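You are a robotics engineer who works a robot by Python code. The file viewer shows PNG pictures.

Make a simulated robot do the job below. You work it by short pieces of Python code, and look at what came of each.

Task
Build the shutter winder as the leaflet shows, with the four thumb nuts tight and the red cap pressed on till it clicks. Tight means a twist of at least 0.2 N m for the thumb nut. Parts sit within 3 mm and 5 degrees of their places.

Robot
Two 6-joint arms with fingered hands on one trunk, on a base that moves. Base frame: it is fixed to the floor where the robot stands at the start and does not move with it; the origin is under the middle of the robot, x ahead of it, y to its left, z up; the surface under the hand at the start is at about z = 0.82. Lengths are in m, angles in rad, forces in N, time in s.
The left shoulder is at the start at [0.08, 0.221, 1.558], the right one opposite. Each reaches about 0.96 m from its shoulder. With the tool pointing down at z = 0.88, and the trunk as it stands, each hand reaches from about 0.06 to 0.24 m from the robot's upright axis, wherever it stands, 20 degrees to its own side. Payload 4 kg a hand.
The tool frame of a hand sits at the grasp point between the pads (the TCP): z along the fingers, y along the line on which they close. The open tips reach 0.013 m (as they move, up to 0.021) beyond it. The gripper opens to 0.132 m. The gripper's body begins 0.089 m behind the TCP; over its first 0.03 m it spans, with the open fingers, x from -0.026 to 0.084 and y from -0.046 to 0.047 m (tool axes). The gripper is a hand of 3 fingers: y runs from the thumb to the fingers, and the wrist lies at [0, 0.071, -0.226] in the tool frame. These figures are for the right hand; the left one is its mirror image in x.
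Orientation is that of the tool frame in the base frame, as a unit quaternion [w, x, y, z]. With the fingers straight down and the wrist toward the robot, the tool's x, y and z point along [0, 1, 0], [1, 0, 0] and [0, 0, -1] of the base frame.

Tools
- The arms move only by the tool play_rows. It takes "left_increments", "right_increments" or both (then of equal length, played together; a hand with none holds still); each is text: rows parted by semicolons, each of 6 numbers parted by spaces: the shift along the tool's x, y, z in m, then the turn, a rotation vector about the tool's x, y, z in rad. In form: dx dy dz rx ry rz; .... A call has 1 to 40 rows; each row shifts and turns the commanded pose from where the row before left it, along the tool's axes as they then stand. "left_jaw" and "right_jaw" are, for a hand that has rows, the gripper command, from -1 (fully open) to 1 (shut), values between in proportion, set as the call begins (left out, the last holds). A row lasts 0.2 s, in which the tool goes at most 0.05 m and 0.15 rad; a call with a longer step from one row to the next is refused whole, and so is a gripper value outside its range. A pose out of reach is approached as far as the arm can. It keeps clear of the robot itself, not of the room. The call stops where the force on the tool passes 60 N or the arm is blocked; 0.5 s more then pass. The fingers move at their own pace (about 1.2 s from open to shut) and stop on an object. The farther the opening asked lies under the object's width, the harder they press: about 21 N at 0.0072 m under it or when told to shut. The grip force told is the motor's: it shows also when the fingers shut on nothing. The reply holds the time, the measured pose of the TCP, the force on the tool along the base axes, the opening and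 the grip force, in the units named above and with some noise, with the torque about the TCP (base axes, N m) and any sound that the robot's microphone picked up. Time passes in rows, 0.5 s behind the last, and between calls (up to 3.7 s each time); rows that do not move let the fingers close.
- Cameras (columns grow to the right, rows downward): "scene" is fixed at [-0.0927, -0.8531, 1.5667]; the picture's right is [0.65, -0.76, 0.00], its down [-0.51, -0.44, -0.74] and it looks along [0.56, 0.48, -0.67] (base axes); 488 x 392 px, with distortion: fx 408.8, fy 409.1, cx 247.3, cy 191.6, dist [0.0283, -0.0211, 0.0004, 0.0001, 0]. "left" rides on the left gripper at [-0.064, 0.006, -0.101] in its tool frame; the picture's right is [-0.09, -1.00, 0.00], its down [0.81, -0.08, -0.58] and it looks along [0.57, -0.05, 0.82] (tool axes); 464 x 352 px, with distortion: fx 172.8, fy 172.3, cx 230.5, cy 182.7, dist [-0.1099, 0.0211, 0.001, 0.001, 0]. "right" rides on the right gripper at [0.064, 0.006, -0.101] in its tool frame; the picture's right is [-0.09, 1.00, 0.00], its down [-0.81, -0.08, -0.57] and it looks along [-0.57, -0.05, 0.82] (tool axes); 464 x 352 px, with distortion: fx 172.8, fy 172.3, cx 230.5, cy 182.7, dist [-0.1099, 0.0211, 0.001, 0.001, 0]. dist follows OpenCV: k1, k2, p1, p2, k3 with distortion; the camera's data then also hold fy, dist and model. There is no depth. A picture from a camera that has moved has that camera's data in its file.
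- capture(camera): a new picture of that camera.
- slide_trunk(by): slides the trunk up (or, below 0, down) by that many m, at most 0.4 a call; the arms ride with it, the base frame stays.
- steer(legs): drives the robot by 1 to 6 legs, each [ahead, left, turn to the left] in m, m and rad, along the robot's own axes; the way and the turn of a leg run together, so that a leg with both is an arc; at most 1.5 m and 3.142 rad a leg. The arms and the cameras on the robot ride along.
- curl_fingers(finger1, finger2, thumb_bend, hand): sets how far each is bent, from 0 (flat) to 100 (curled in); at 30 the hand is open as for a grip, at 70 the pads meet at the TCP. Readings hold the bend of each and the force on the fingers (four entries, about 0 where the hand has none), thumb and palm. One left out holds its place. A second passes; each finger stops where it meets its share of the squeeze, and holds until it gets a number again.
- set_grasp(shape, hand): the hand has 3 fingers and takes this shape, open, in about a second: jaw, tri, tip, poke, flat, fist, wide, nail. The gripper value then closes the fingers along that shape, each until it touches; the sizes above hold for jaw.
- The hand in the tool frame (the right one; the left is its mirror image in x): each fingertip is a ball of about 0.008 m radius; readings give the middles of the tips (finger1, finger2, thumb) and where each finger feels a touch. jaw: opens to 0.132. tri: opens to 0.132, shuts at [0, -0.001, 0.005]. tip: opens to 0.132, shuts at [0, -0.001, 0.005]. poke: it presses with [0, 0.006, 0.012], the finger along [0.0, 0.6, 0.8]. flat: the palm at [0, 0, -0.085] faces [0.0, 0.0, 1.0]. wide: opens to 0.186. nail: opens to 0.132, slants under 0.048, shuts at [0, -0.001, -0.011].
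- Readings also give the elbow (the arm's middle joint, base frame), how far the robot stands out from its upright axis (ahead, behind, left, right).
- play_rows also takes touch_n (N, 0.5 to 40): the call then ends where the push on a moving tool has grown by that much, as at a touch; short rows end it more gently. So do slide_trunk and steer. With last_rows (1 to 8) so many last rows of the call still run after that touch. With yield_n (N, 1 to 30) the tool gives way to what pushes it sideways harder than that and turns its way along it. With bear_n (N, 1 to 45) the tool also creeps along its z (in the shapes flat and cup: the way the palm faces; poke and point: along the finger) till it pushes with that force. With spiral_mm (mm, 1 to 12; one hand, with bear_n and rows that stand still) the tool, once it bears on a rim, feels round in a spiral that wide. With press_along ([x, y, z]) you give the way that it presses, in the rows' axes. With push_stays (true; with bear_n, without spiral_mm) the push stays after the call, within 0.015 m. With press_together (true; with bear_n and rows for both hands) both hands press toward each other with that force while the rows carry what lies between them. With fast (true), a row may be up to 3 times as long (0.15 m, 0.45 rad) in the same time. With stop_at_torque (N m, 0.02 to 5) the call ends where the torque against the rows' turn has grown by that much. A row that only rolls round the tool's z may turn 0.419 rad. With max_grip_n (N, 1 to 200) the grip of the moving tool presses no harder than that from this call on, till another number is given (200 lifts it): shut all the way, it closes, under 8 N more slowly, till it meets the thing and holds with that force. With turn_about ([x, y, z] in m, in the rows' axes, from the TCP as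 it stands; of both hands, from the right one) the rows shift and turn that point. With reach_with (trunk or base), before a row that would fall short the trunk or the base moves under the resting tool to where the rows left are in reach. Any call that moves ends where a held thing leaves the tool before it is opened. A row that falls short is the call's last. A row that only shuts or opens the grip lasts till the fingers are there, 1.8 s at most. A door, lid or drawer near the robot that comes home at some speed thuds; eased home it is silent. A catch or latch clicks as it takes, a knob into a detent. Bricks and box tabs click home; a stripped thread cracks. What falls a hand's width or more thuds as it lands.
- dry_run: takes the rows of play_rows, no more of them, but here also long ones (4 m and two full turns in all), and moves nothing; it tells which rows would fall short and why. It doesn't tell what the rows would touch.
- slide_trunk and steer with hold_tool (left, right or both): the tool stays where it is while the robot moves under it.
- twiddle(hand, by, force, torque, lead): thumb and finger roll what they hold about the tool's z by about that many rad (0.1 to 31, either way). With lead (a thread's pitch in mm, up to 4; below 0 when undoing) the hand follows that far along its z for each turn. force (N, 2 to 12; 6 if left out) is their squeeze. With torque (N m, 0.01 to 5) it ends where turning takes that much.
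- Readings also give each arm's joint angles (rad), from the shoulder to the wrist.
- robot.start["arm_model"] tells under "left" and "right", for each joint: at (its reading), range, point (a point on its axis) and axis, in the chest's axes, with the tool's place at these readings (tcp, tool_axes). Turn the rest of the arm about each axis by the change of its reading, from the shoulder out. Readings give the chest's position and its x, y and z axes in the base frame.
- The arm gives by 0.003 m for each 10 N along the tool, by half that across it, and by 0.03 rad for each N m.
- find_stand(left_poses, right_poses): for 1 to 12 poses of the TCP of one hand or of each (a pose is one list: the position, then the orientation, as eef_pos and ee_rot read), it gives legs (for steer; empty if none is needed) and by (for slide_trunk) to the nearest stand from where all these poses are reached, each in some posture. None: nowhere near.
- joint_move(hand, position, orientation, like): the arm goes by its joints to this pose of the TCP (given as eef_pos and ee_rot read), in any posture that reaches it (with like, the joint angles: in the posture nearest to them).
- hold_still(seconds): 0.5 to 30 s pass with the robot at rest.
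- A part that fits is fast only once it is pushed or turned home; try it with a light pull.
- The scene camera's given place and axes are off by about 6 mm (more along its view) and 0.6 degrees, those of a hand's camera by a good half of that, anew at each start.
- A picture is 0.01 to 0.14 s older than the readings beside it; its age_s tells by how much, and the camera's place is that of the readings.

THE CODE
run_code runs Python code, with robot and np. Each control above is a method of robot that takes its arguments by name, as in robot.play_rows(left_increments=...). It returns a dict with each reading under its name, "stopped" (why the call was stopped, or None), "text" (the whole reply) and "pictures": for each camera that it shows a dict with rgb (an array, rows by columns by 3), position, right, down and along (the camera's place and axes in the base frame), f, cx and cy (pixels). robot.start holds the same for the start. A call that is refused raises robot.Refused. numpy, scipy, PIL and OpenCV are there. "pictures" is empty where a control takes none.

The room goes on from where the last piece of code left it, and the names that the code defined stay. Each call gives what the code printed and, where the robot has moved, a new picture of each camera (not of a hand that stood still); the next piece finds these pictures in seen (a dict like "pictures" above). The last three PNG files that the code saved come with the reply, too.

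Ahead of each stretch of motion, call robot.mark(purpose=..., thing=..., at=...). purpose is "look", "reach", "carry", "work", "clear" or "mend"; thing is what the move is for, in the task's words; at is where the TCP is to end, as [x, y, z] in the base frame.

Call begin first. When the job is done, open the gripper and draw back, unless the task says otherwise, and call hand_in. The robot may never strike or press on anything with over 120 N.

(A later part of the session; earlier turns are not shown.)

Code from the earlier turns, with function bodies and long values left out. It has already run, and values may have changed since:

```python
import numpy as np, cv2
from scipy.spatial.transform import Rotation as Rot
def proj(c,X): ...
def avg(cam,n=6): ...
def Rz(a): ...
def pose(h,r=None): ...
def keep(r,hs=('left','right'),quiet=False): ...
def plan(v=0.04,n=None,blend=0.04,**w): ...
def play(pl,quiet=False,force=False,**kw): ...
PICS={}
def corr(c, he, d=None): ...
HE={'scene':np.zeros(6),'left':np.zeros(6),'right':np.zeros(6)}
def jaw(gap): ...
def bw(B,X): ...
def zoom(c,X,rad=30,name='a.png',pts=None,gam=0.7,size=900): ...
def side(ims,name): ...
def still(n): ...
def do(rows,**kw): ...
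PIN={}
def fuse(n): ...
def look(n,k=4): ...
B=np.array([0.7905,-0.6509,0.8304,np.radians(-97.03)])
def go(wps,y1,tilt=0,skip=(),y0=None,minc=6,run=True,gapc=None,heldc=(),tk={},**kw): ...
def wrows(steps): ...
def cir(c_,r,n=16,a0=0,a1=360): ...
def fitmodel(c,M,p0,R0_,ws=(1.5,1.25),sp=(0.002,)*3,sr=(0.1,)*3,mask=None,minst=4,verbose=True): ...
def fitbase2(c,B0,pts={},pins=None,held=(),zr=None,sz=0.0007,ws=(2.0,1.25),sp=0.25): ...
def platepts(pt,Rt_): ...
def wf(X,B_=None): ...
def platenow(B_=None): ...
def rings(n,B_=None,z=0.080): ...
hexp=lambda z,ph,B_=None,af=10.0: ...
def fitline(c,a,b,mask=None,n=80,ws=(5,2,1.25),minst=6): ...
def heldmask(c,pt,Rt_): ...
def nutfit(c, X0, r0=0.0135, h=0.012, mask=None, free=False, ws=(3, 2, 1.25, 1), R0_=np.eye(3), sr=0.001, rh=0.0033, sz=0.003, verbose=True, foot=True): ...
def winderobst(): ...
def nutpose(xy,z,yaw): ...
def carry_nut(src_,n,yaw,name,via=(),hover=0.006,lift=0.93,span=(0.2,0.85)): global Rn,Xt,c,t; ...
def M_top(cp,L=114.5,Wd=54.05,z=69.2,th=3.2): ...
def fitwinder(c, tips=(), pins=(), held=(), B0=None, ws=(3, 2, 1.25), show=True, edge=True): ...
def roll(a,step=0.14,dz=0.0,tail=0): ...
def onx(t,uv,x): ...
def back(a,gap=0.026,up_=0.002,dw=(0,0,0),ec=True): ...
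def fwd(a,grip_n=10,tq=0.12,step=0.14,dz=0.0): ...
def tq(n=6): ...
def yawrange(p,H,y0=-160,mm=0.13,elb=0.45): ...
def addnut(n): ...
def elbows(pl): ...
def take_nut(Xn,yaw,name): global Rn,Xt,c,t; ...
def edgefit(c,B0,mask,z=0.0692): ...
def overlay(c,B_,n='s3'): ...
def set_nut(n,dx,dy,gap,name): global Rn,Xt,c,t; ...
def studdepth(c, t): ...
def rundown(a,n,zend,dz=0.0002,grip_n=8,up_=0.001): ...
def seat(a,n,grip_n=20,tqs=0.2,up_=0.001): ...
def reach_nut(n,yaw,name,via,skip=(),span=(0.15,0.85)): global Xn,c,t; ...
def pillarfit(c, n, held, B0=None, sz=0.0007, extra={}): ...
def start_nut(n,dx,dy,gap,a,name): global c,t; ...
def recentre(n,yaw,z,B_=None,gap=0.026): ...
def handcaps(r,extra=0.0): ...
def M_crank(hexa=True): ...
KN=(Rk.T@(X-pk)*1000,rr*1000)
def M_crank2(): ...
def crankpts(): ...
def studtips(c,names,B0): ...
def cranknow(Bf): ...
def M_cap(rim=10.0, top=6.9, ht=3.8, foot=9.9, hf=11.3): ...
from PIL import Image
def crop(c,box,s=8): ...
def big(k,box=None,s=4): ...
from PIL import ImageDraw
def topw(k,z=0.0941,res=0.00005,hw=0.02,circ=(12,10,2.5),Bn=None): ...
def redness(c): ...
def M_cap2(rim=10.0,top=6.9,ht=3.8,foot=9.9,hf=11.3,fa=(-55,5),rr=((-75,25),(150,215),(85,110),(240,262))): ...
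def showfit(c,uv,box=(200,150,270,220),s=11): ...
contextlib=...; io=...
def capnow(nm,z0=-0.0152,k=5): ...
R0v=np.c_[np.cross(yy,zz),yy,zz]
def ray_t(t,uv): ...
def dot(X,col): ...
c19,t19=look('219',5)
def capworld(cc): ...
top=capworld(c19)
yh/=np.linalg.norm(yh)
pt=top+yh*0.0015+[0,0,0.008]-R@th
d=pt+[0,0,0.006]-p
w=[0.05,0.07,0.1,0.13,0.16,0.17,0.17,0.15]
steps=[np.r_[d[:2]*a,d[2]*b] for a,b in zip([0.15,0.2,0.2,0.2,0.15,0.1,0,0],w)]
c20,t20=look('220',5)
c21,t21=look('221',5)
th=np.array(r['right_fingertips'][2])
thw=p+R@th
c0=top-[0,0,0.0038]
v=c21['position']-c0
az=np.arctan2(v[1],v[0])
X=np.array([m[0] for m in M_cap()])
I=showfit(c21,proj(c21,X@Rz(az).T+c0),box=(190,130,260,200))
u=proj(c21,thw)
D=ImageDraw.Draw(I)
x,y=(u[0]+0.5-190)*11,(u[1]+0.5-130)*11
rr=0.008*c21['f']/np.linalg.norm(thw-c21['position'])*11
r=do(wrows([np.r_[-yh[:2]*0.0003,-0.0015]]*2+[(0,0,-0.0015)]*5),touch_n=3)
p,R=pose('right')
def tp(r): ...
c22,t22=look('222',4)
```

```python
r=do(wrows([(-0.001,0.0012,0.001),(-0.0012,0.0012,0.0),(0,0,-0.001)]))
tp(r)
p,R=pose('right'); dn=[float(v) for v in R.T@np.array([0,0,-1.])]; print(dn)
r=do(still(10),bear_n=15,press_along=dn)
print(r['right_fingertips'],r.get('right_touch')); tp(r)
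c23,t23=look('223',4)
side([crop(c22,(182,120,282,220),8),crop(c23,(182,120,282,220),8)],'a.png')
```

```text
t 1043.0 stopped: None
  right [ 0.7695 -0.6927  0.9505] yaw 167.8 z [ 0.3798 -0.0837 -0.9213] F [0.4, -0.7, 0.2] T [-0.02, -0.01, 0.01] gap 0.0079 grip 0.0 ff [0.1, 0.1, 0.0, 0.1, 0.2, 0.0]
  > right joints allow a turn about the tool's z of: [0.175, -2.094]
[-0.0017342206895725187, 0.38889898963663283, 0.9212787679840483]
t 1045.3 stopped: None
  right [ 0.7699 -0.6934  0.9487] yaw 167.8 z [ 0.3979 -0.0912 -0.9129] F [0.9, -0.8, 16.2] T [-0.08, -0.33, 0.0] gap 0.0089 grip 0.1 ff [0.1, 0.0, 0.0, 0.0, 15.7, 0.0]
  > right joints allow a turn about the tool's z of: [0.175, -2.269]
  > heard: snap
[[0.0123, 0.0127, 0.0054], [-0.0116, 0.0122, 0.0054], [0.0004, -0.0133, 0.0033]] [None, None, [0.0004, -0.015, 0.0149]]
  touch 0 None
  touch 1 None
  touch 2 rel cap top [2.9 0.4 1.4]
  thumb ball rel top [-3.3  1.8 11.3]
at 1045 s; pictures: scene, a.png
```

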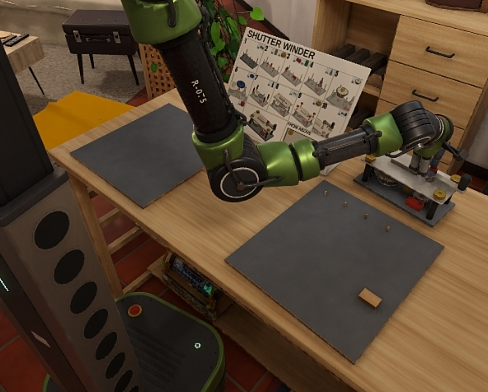

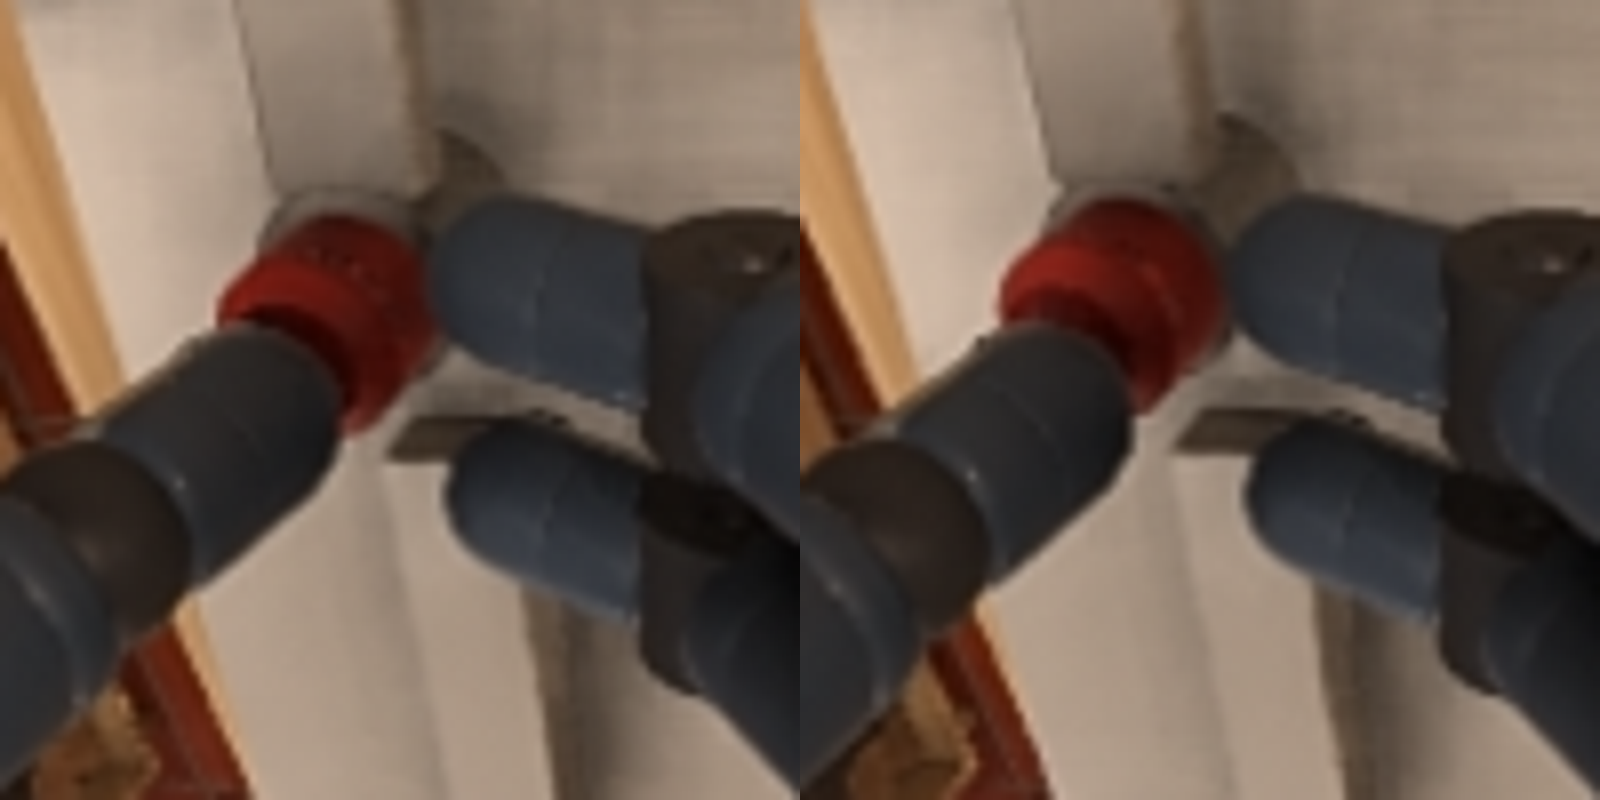

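```python
print([l for l in r['text'].split('\n') if 'heard' in l])
pg=np.r_[top[:2]-0.002*R0v[:2,1],0.939]
robot.mark(purpose='reach',thing='red cap',at=[float(v) for v in pg])
r=do(wrows([(0,0,0.006),(0,0,0.006),(0,0,0.005)]))
p,R=pose('right'); print(pg)
assert abs(r['right_ft_force'][2])<2.5
Rm=Rot.from_matrix(np.array([R,R0v])).mean().as_matrix()
pl=plan(right=[(np.r_[pg[:2],0.957],R0v),(np.r_[pg[:2],0.951],R0v)],v=0.01,blend=0.004)
r=play(pl,right_jaw=jaw(0.030))
print(r['right_fingertips'])
c24,t24=look('224',5)
top2=capworld(c24); p,R=pose('right'); print('cap top',top2,'in tool',(R.T@(top2-p)*1000).round(1))
with contextlib.redirect_stdout(io.StringIO()): side([crop(c24,(182,120,282,220),8),topw('224R')],'a.png')
```

```text
['heard: snap']
t 1046.6 stopped: None
  right [ 0.7674 -0.6941  0.9553] yaw 167.7 z [ 0.3825 -0.0843 -0.9201] F [-0.1, 0.0, -1.0] T [0.02, 0.04, 0.0] gap 0.0084 grip 0.1 ff [0.1, 0.0, 0.1, 0.0, 0.0, 0.0]
  > right joints allow a turn about the tool's z of: [0.175, -2.094]
[ 0.7882 -0.6989  0.939 ]
  check right rows 17 minmargin 0.22 endmargin 0.22 maxerr 0.0000 maxdq 0.03 q [ 0.75  0.45  0.    1.34  0.23 -1.14  2.78]
t 1050.4 stopped: None
  right [ 0.7908 -0.6975  0.9512] yaw 167.8 z [-0.0016 -0.0013 -1.    ] F [0.3, 0.0, -1.0] T [0.04, 0.02, -0.02] gap 0.0295 grip 0.1 ff [0.0, 0.0, 0.1, 0.1, 0.0, 0.1]
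  > right joints allow a turn about the tool's z of: [0.175, -2.269]
  err right [2.5774 1.3527 0.2   ] mm [-0.072   0.0892  0.0175] deg
[[0.0119, 0.0231, 0.0049], [-0.0119, 0.023, 0.0038], [0.0004, -0.0241, 0.0043]]
cap top [ 0.785 -0.699  0.939] in tool [ 2.5  5.5 11.4]
at 1050 s; pictures: scene, right, a.png
```

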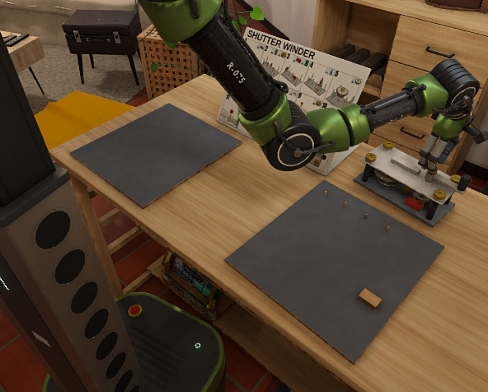

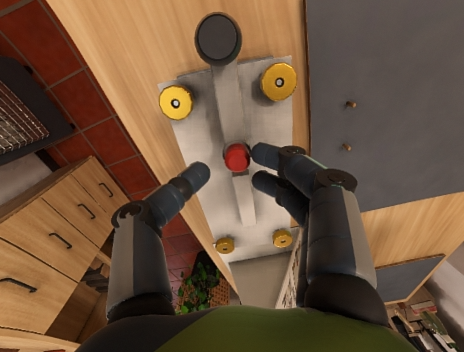

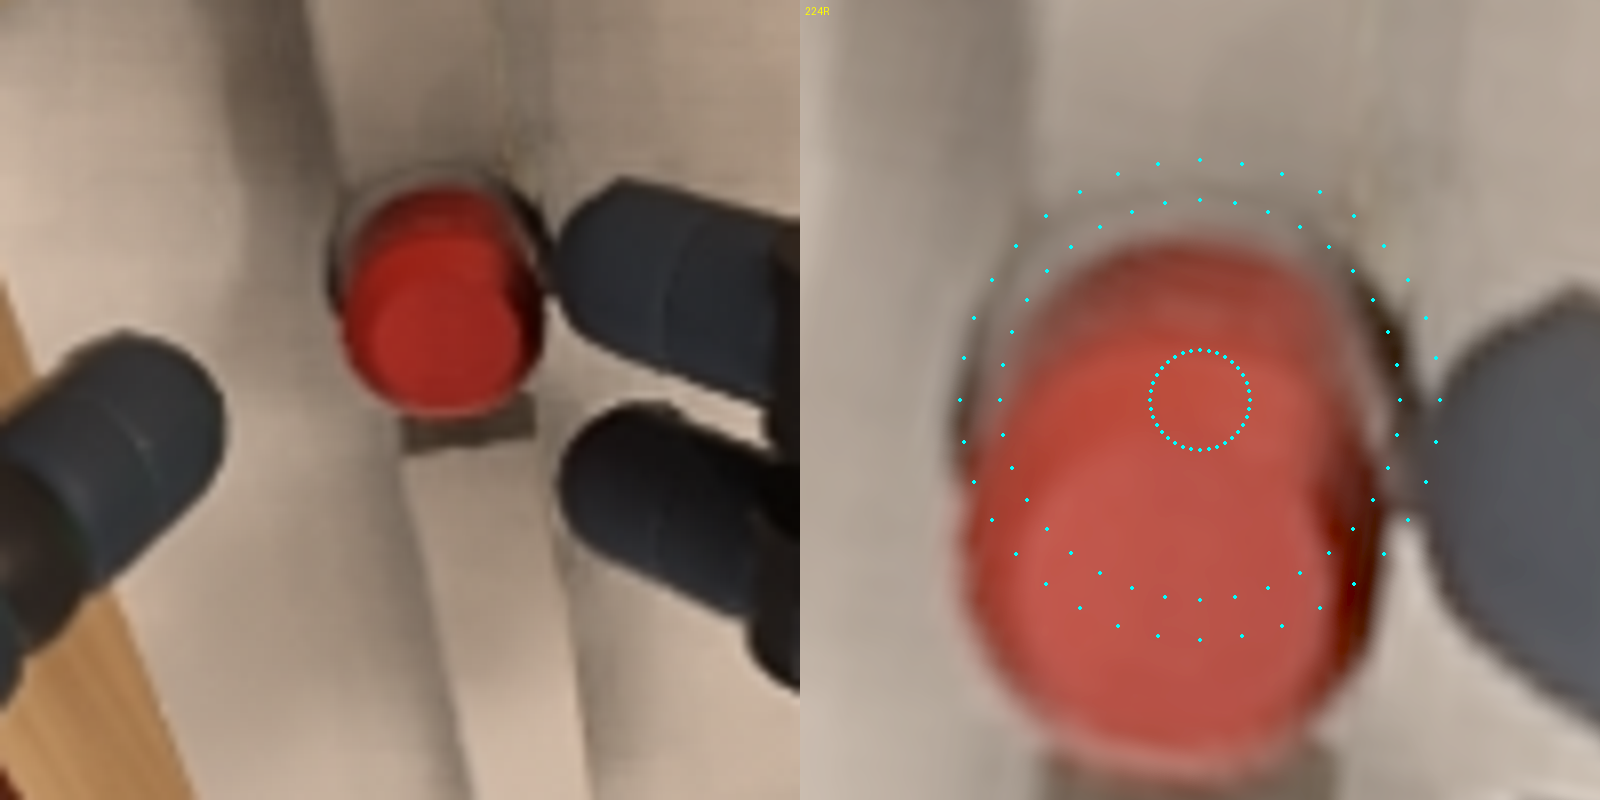

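```python
rows='; '.join(['0.0012 0.0017 0.002','0.0010 0.0013 0.003','0.0003 0.0005 0.0035','0 0 0.0035'])
rows='; '.join(s+' 0 0 0' for s in rows.split('; '))
r=do(rows)
assert np.linalg.norm(r['right_ft_force'])<3
r=do(still(4),right_jaw=1,max_grip_n=8)
print(r['right_fingertips'],r.get('right_touch'),r['right_mean force'])
c25,t25=look('225',5)
crop(c25,(182,120,282,220),8).save('a.png')
```

```text
t 1051.6 stopped: None
  right [ 0.7857 -0.6996  0.9403] yaw 167.8 z [-0.0016 -0.0013 -1.    ] F [1.0, 0.8, 1.1] T [0.0, 0.01, 0.0] gap 0.0295 grip 0.0 ff [0.0, 0.1, 0.0, 0.0, 0.1, 0.0]
  > right joints allow a turn about the tool's z of: [0.175, -2.094]
t 1053.3 stopped: None
  right [ 0.7858 -0.701   0.9384] yaw 167.8 z [-0.0016 -0.0013 -1.    ] F [2.1, -1.0, 0.6] T [0.0, -0.02, 0.02] gap 0.0098 grip 8.2 ff [3.5, 3.2, 0.0, 0.0, 9.4, 0.1]
  > right joints allow a turn about the tool's z of: [0.175, -2.094]
[[0.0121, 0.0146, 0.0055], [-0.012, 0.0135, 0.0056], [0.0004, -0.0128, 0.0041]] [[0.0067, 0.009, 0.0037], [-0.0065, 0.01, 0.0045], [-0.0006, -0.0082, 0.003]] [0.75, -0.25, -0.01]
at 1053 s; pictures: scene, right, a.png
```

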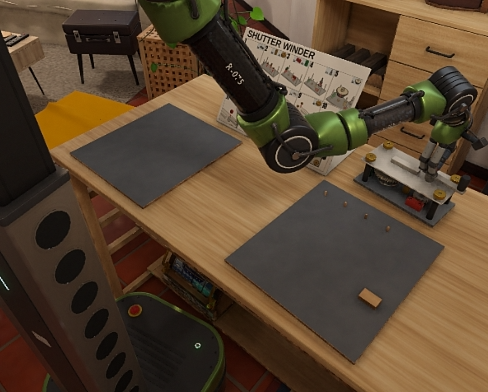

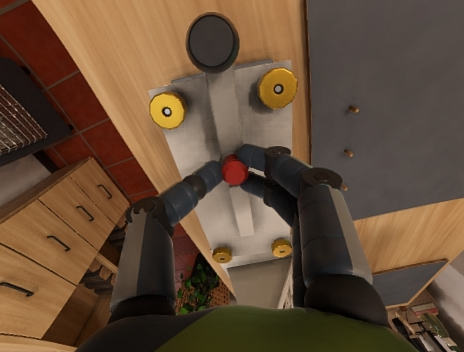

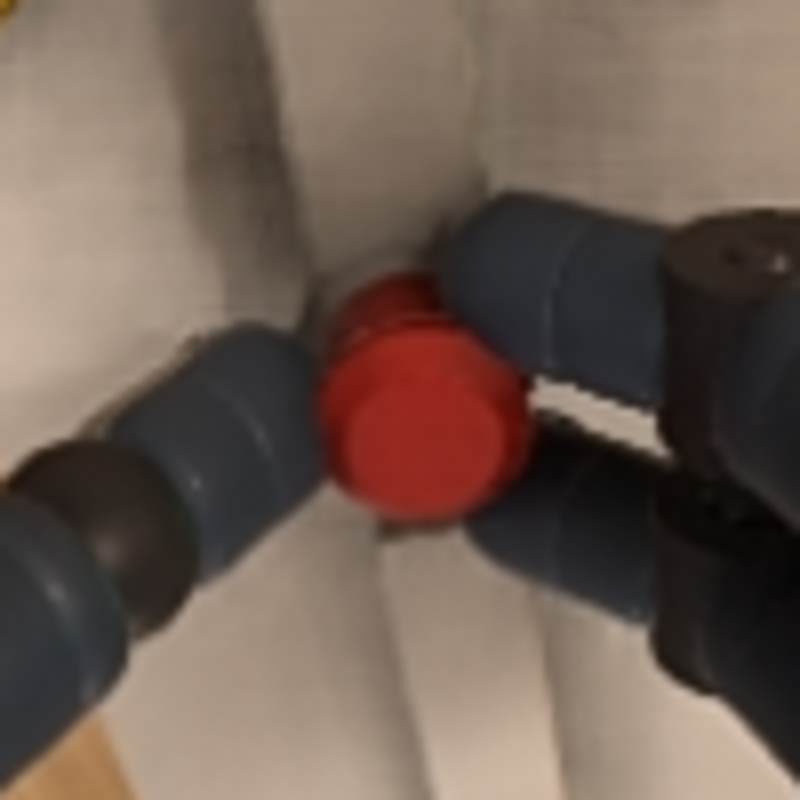

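```python
robot.mark(purpose='work',thing='red cap',at=[0.786,-0.701,0.942])
r=do(wrows([(0.0003,-0.0001,0.0012)]*3+[(0,0,0)]*5))
print(r['right_fingertips'],r.get('right_touch'),r['right_mean force'])
c26,t26=look('226',5)
ims=[Image.fromarray(np.clip(PICS[k]['rgb'],0,255).astype(np.uint8)).crop((140,0,320,220)).resize((180*4,220*4),Image.BICUBIC) for k in ['225R','226R']]
side(ims,'a.png')
side([crop(c25,(200,135,270,205),11),crop(c26,(200,135,270,205),11)],'b.png')
```

```text
t 1054.9 stopped: None
  right [ 0.7867 -0.7008  0.9408] yaw 167.8 z [-0.0016 -0.0013 -1.    ] F [0.0, -0.2, -1.8] T [0.0, -0.01, -0.01] gap 0.0104 grip 7.9 ff [3.8, 3.7, 0.0, 0.1, 8.0, 0.1]
  > right joints allow a turn about the tool's z of: [0.175, -2.094]
[[0.0121, 0.0146, 0.0055], [-0.0121, 0.014, 0.0042], [0.0004, -0.0128, 0.0041]] [[0.0068, 0.0096, 0.0044], [-0.0074, 0.009, 0.0045], [0.0, -0.0058, 0.0032]] [0.72, -0.18, -1.89]
at 1055 s; pictures: scene, a.png, b.png
```

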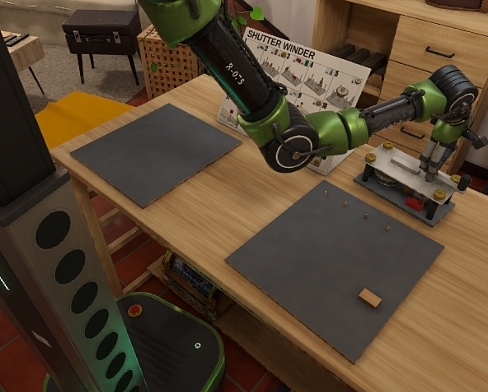

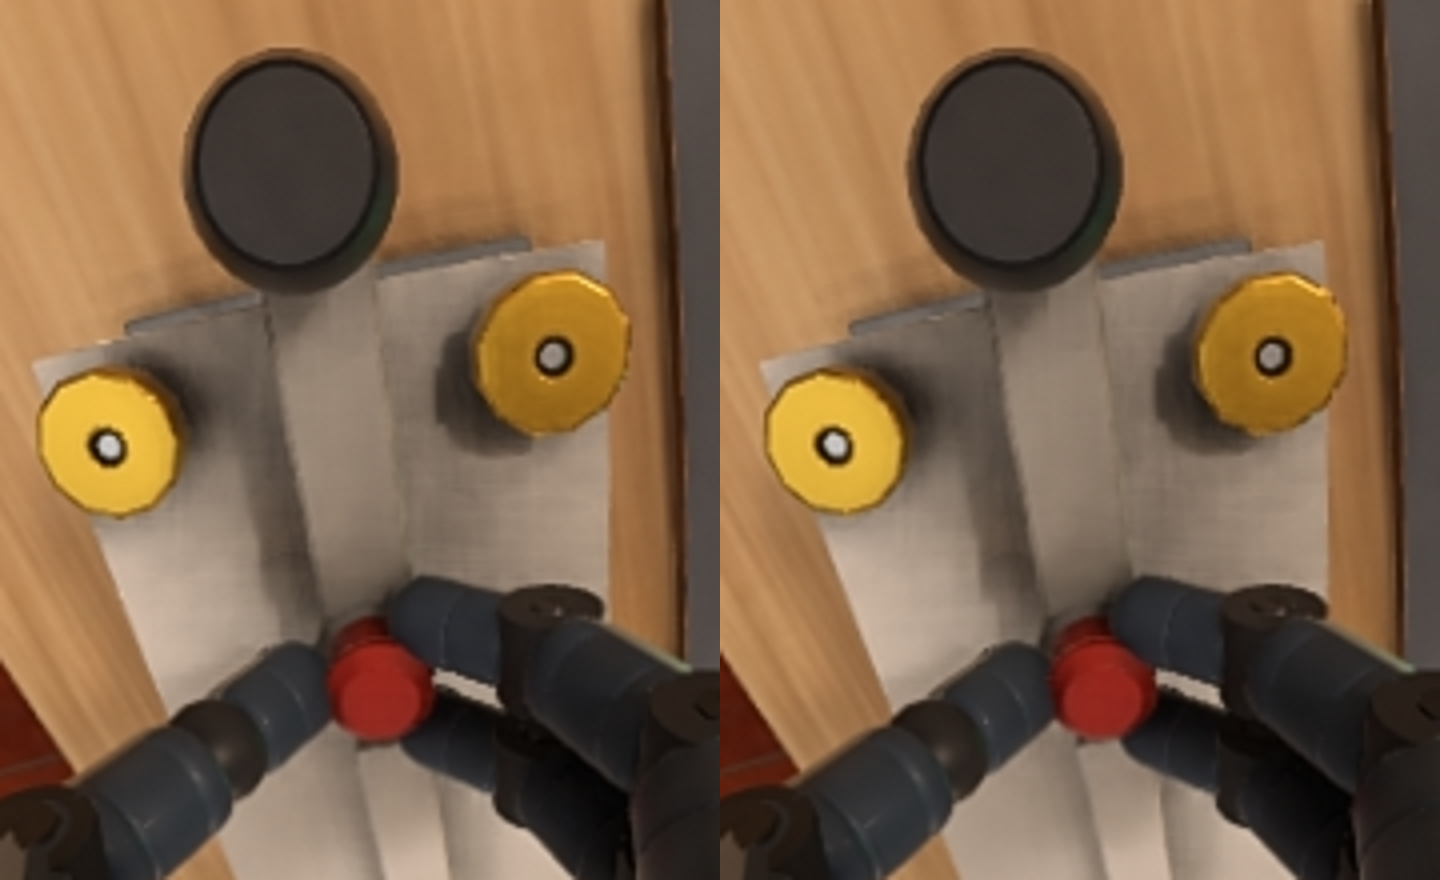

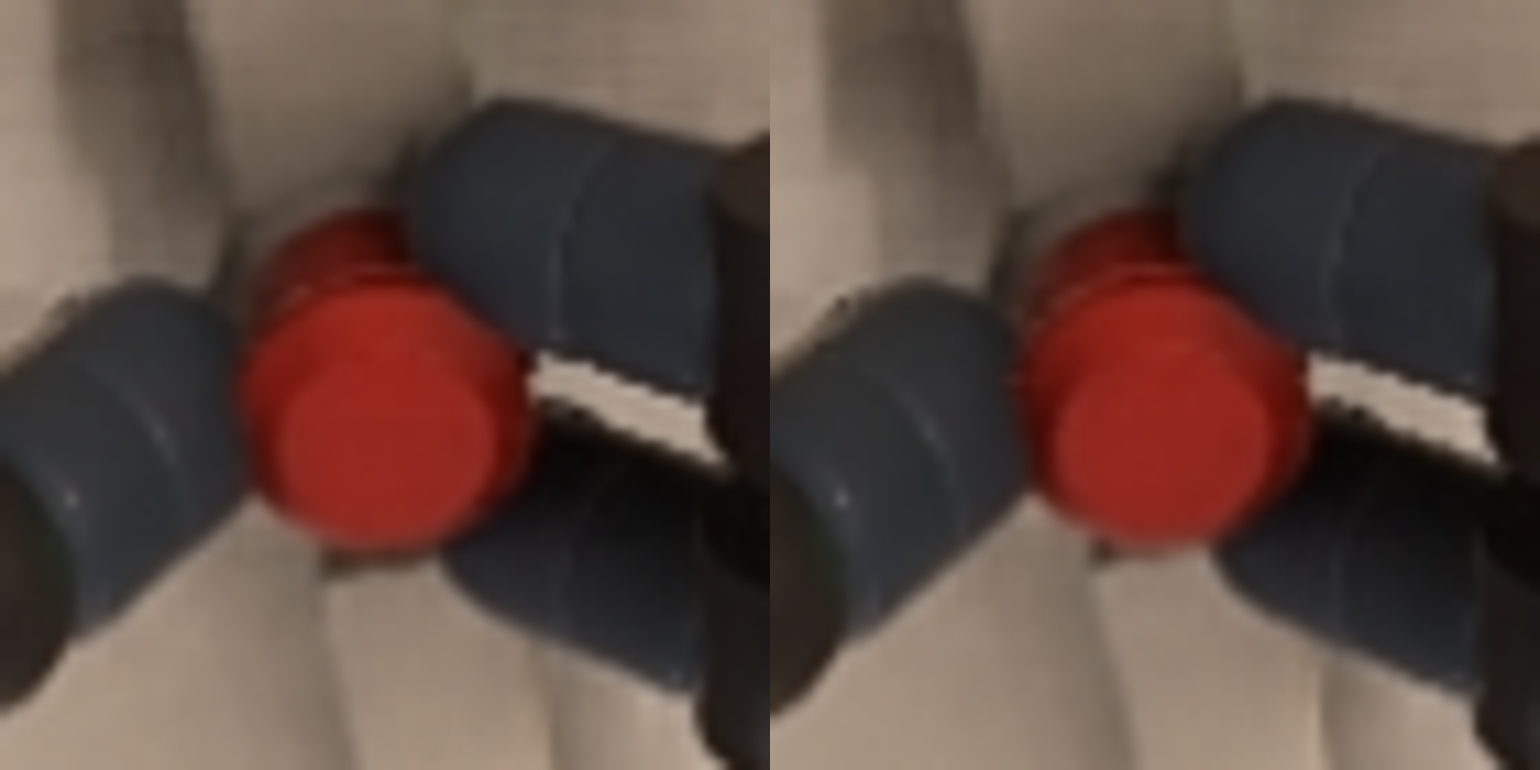

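```python
r=do(wrows([(0,0,-0.0017)]*3+[(0,0,0)]*2))
print(r['right_mean force'])
c27,t27=look('227',4)
assert r['right_ft_force'][2]>-0.7
robot.mark(purpose='clear',thing='red cap',at=[0.787,-0.701,0.98])
r=do(wrows([(0,0,0.0004),(0,0,0.0006),(0,0,0.001)]),right_jaw=jaw(0.04),max_grip_n=200)
print(r['right_fingertips'])
assert r['right_finger_gap']>0.025
r=do(wrows([(0,0,0.008),(0,0,0.014),(0,0,0.018)]),right_jaw=jaw(0.08))
c28,t28=look('228',6)
Image.fromarray(np.clip(c28['rgb'],0,255).astype(np.uint8)).resize((464*3,352*3),Image.BICUBIC).save('a.png')
```

```text
t 1056.0 stopped: None
  right [ 0.7868 -0.6998  0.9379] yaw 167.8 z [ 0.001  -0.0044 -1.    ] F [0.6, 0.0, 1.1] T [0.01, -0.01, 0.02] gap 0.0105 grip 8.1 ff [4.4, 3.7, 0.0, 0.0, 9.2, 0.1]
  > right joints allow a turn about the tool's z of: [0.175, -2.094]
[0.99, -0.48, 0.13]
t 1057.8 stopped: None
  right [ 0.7863 -0.6998  0.9392] yaw 167.8 z [-0.0016 -0.0013 -1.    ] F [0.5, 0.0, 0.2] T [0.0, -0.02, 0.0] gap 0.0407 grip 0.1 ff [0.0, 0.0, 0.0, 0.0, 0.0, 0.1]
  > right joints allow a turn about the tool's z of: [0.175, -2.094]
[[0.0119, 0.0279, 0.0049], [-0.0126, 0.0282, 0.0049], [-0.0004, -0.0293, 0.0044]]
t 1059.0 stopped: None
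  right [ 0.7867 -0.7011  0.9784] yaw 167.8 z [-0.0003 -0.0028 -1.    ] F [1.4, 0.6, 0.7] T [0.0, 0.0, 0.0] gap 0.0788 grip 0.0 ff [0.1, 0.0, 0.0, 0.1, 0.0, 0.1]
  > right joints allow a turn about the tool's z of: [0.175, -1.745]
at 1059 s; pictures: scene, right, a.png
```

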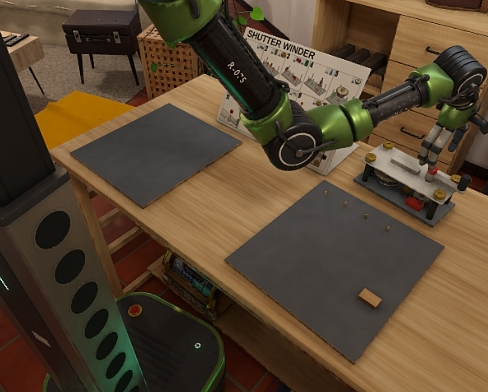

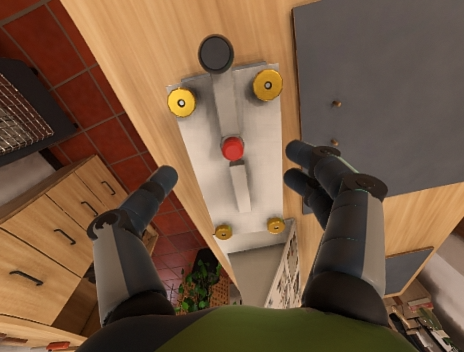

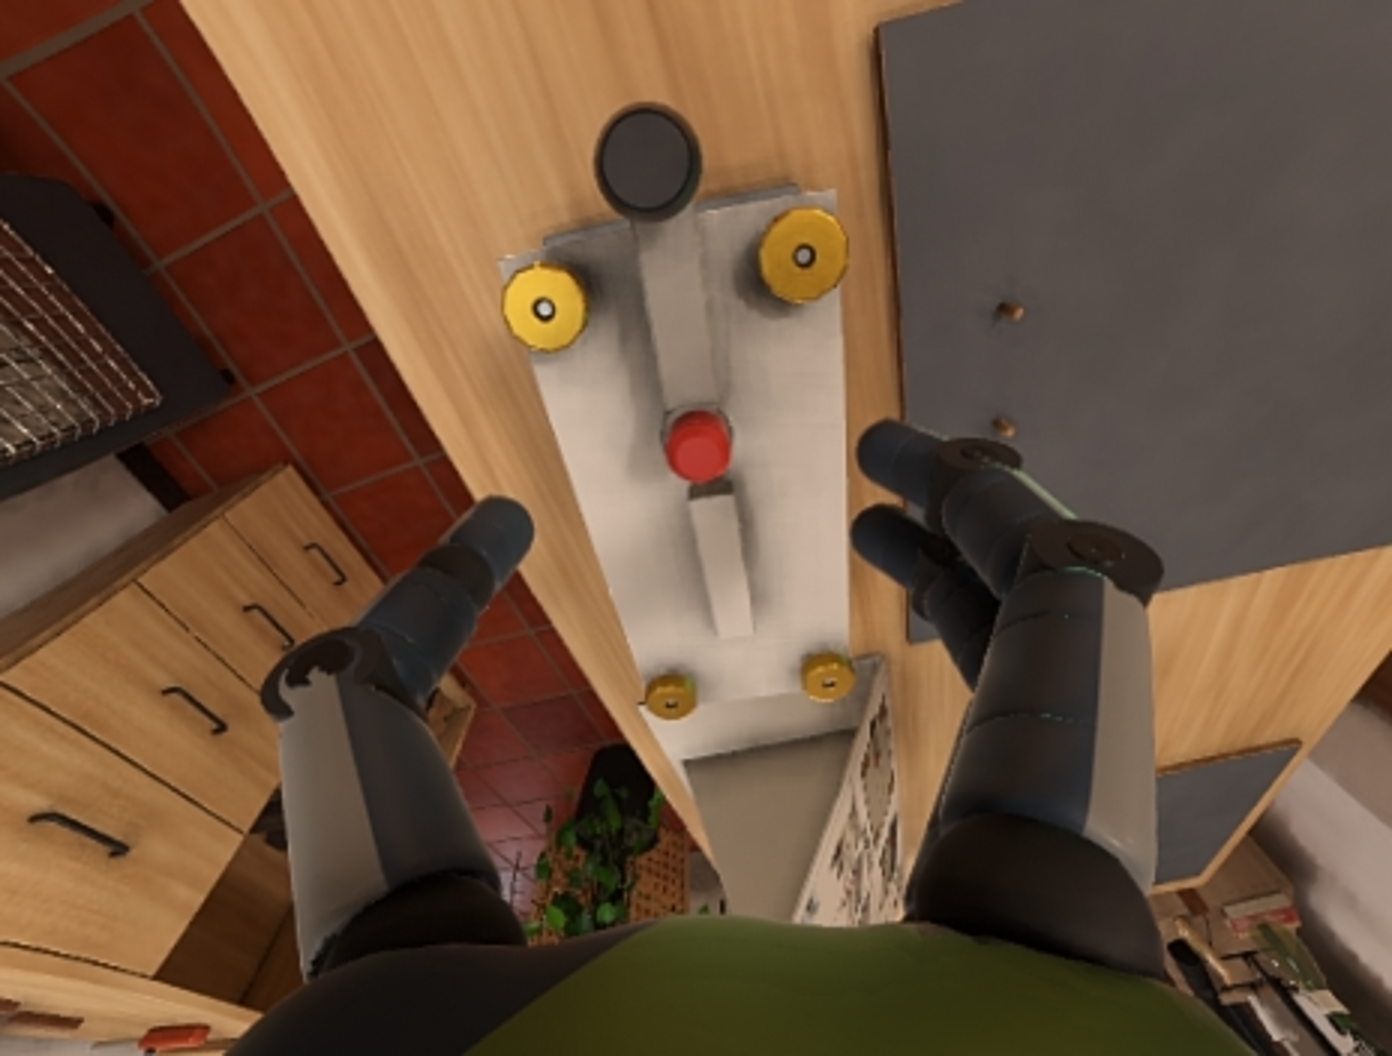

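```python
for nm in ['219R','224R','228R']:
    cc=fuse(nm); P=studtips(cc,['s1','s2','s3','s4'],B)
    with contextlib.redirect_stdout(io.StringIO()): Bn=fitbase2(cc,B,pts=P,sz=0.002)
    Bn=Bn[0] if isinstance(Bn,tuple) else Bn
    c0=np.array(bw(Bn,[0.0485,0,0.105])); v=cc['position']-c0; az=np.arctan2(v[1],v[0])
    rs=fitmodel(cc,M_cap(),c0,Rz(az),ws=(2.5,1.5,1.25),sr=(0.1,0.1,0.001),verbose=False)
    k0=np.array(bw(Bn,[0.1245,0,0.124]))
    pk,Rk,uv=fitmodel(cc,cir((0,0,0),KN[1],48),k0,np.eye(3),ws=(2,1.25),sp=(0.004,)*3,sr=(0.02,0.02,0.001),verbose=False,minst=2)
    print(nm,np.round(Bn[:3],4),round(np.degrees(Bn[3]),2),'cap rim',wf(rs[0],Bn),'axis',(Rz(-Bn[3])@rs[1][:,2]).round(3),'knob',wf(pk,Bn))
p,R=pose('right')
pe=np.array([0.60,-0.70,1.06])
pl=go([p+[0,0,0.03],pe],-192+25,run=False,skip=('hub','sh3','a3'))
```

```text
219R [ 0.7917 -0.6511  0.8313] -97.09 cap rim [ 47.61   0.45 104.87] axis [ 0.018 -0.01   1.   ] knob [125.35   1.71 121.94]
224R [ 0.7908 -0.6511  0.8294] -97.04 cap rim [ 47.69   0.16 104.71] axis [0.013 0.012 1.   ] knob [123.98  -1.04 127.08]
228R [ 0.7904 -0.6513  0.8316] -96.97 cap rim [ 47.72   0.54 103.59] axis [0.03  0.004 1.   ] knob [123.39  -1.1  129.86]
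  clear [('ca0', 54.3), ('ca1', 54.9), ('ca2', 56.3), ('sh2', 57.3), ('nuts4', 58.3)]
  check right rows 12 minmargin 0.18 endmargin 0.18 maxerr 0.0000 maxdq 0.12 q [ 1.05  0.24  0.    2.01  0.62 -1.82  2.36]
at 1059 s; pictures: none, as the robot has not moved
```

```python
print(PIN['a3'])
p,R=pose('right')
pe=np.array([0.62,-0.70,1.05])
pl=go([p+[0,0,0.03],pe],-192,run=False,skip=('hub','sh3','a3'))
robot.mark(purpose='clear',thing='shutter winder',at=[float(v) for v in pe])
r=go([p+[0,0,0.03],pe],-192,skip=('hub','sh3','a3'),right_jaw=-1)
c29,t29=look('229',6)
Image.fromarray(np.clip(c29['rgb'],0,255).astype(np.uint8)).resize((464*3,352*3),Image.BICUBIC).save('a.png')
sc=corr(avg('scene',10),HE['scene'])
Image.fromarray(np.clip(sc['rgb'],0,255).astype(np.uint8)).resize((488*3,392*3),Image.BICUBIC).save('b.png')
zoom(sc,np.array(bw(B,[0.0,0,0.05])),rad=70,name='c.png')
```

```text
[0.048, 0, 0.046, 0.004]
  clear [('ca0', 54.3), ('ca1', 54.9), ('ca2', 56.3), ('sh2', 57.3), ('nuts4', 58.3)]
  check right rows 12 minmargin 0.19 endmargin 0.29 maxerr 0.0000 maxdq 0.12 q [ 0.97  0.21  0.    2.03  0.35 -1.61  2.71]
  clear [('ca0', 54.3), ('ca1', 54.9), ('ca2', 56.3), ('sh2', 57.3), ('nuts4', 58.3)]
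  check right rows 12 minmargin 0.19 endmargin 0.29 maxerr 0.0000 maxdq 0.12 q [ 0.97  0.21  0.    2.03  0.35 -1.61  2.71]
t 1061.7 stopped: None
  right [ 0.6216 -0.7006  1.05  ] yaw 167.8 z [-0.0016 -0.0013 -1.    ] F [-0.2, -0.3, -0.4] T [0.01, -0.06, 0.01] gap 0.1321 grip 0.1 ff [0.1, 0.1, 0.0, 0.0, 0.0, 0.0]
  > right joints allow a turn about the tool's z of: [0.349, -0.873]
  err right [ 1.6 -0.6  0. ] mm [-0.0721  0.0891 -0.1792] deg
at 1062 s; pictures: scene, right, a.png, b.png, c.png
```

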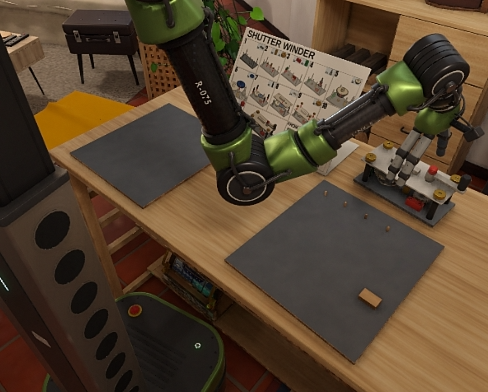

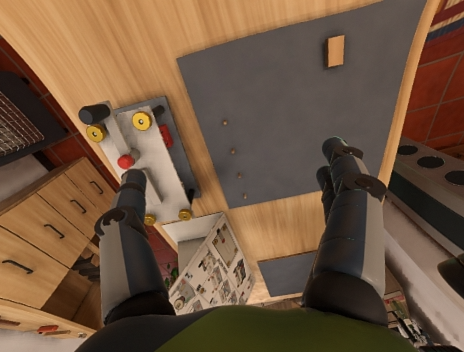

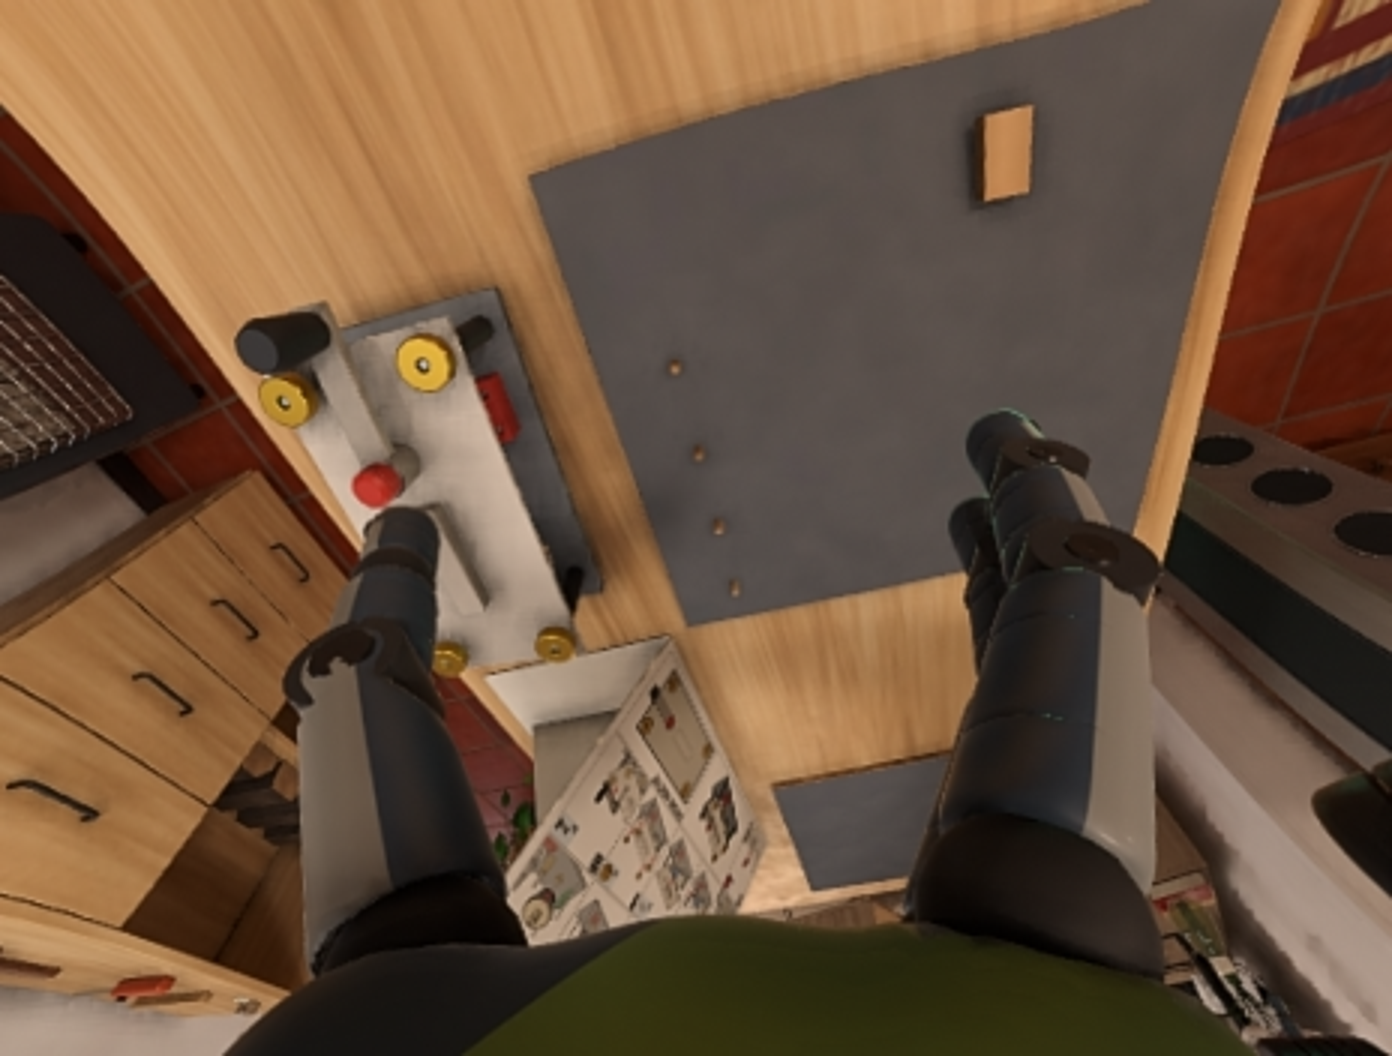

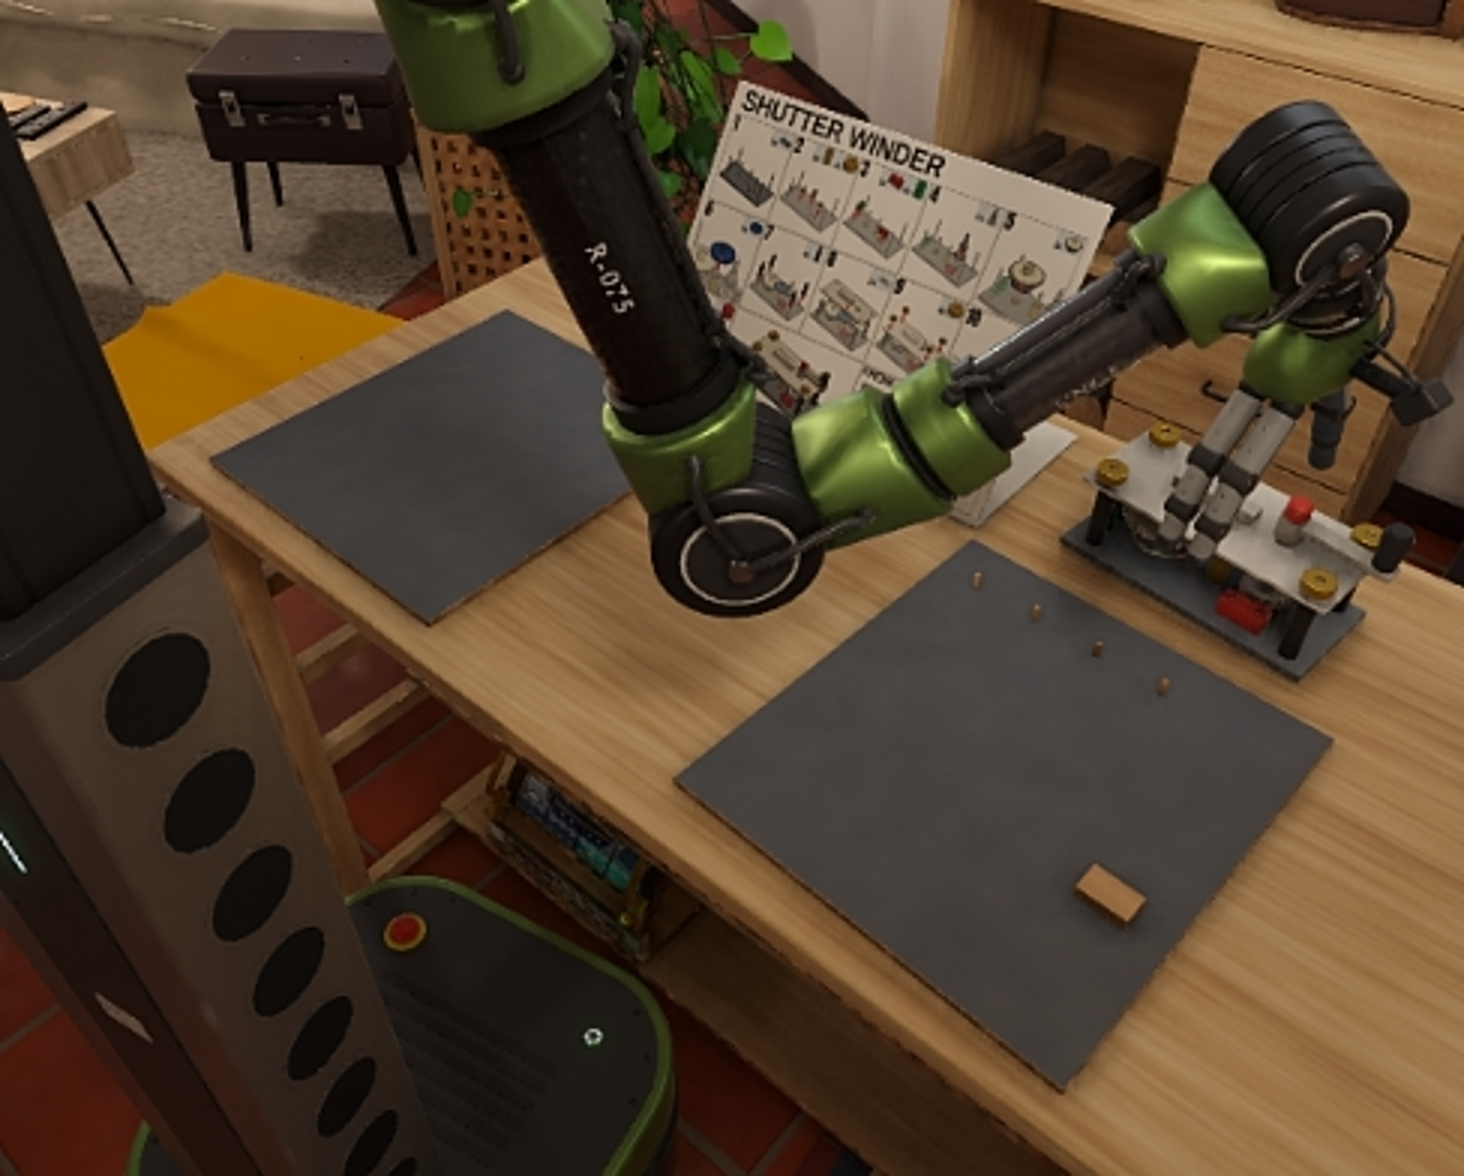

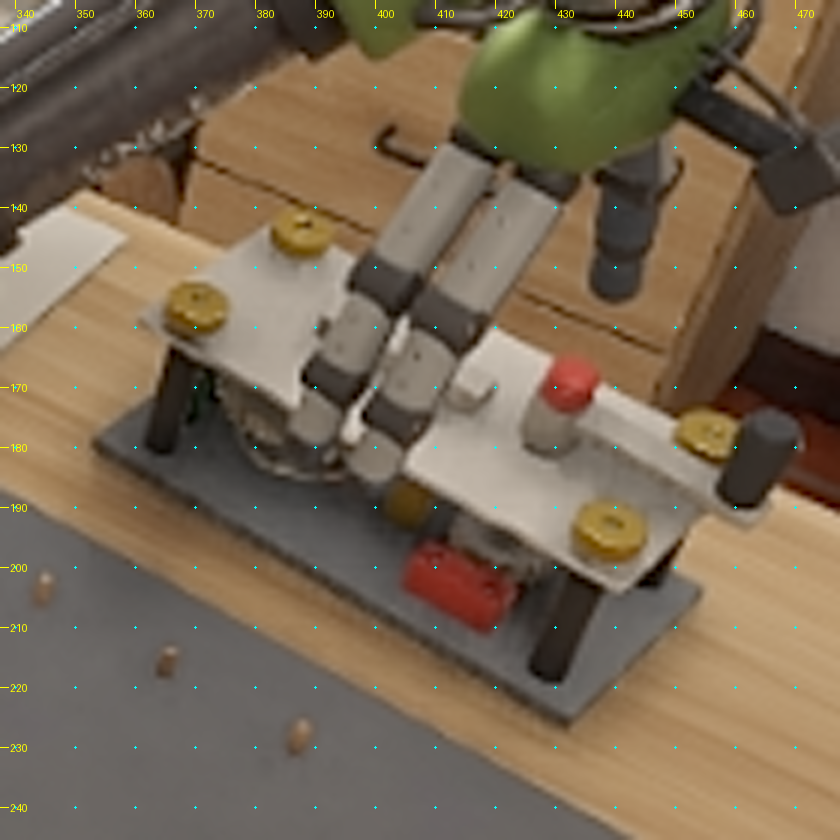

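Request:
hand_in()

```text
Handed in.
```

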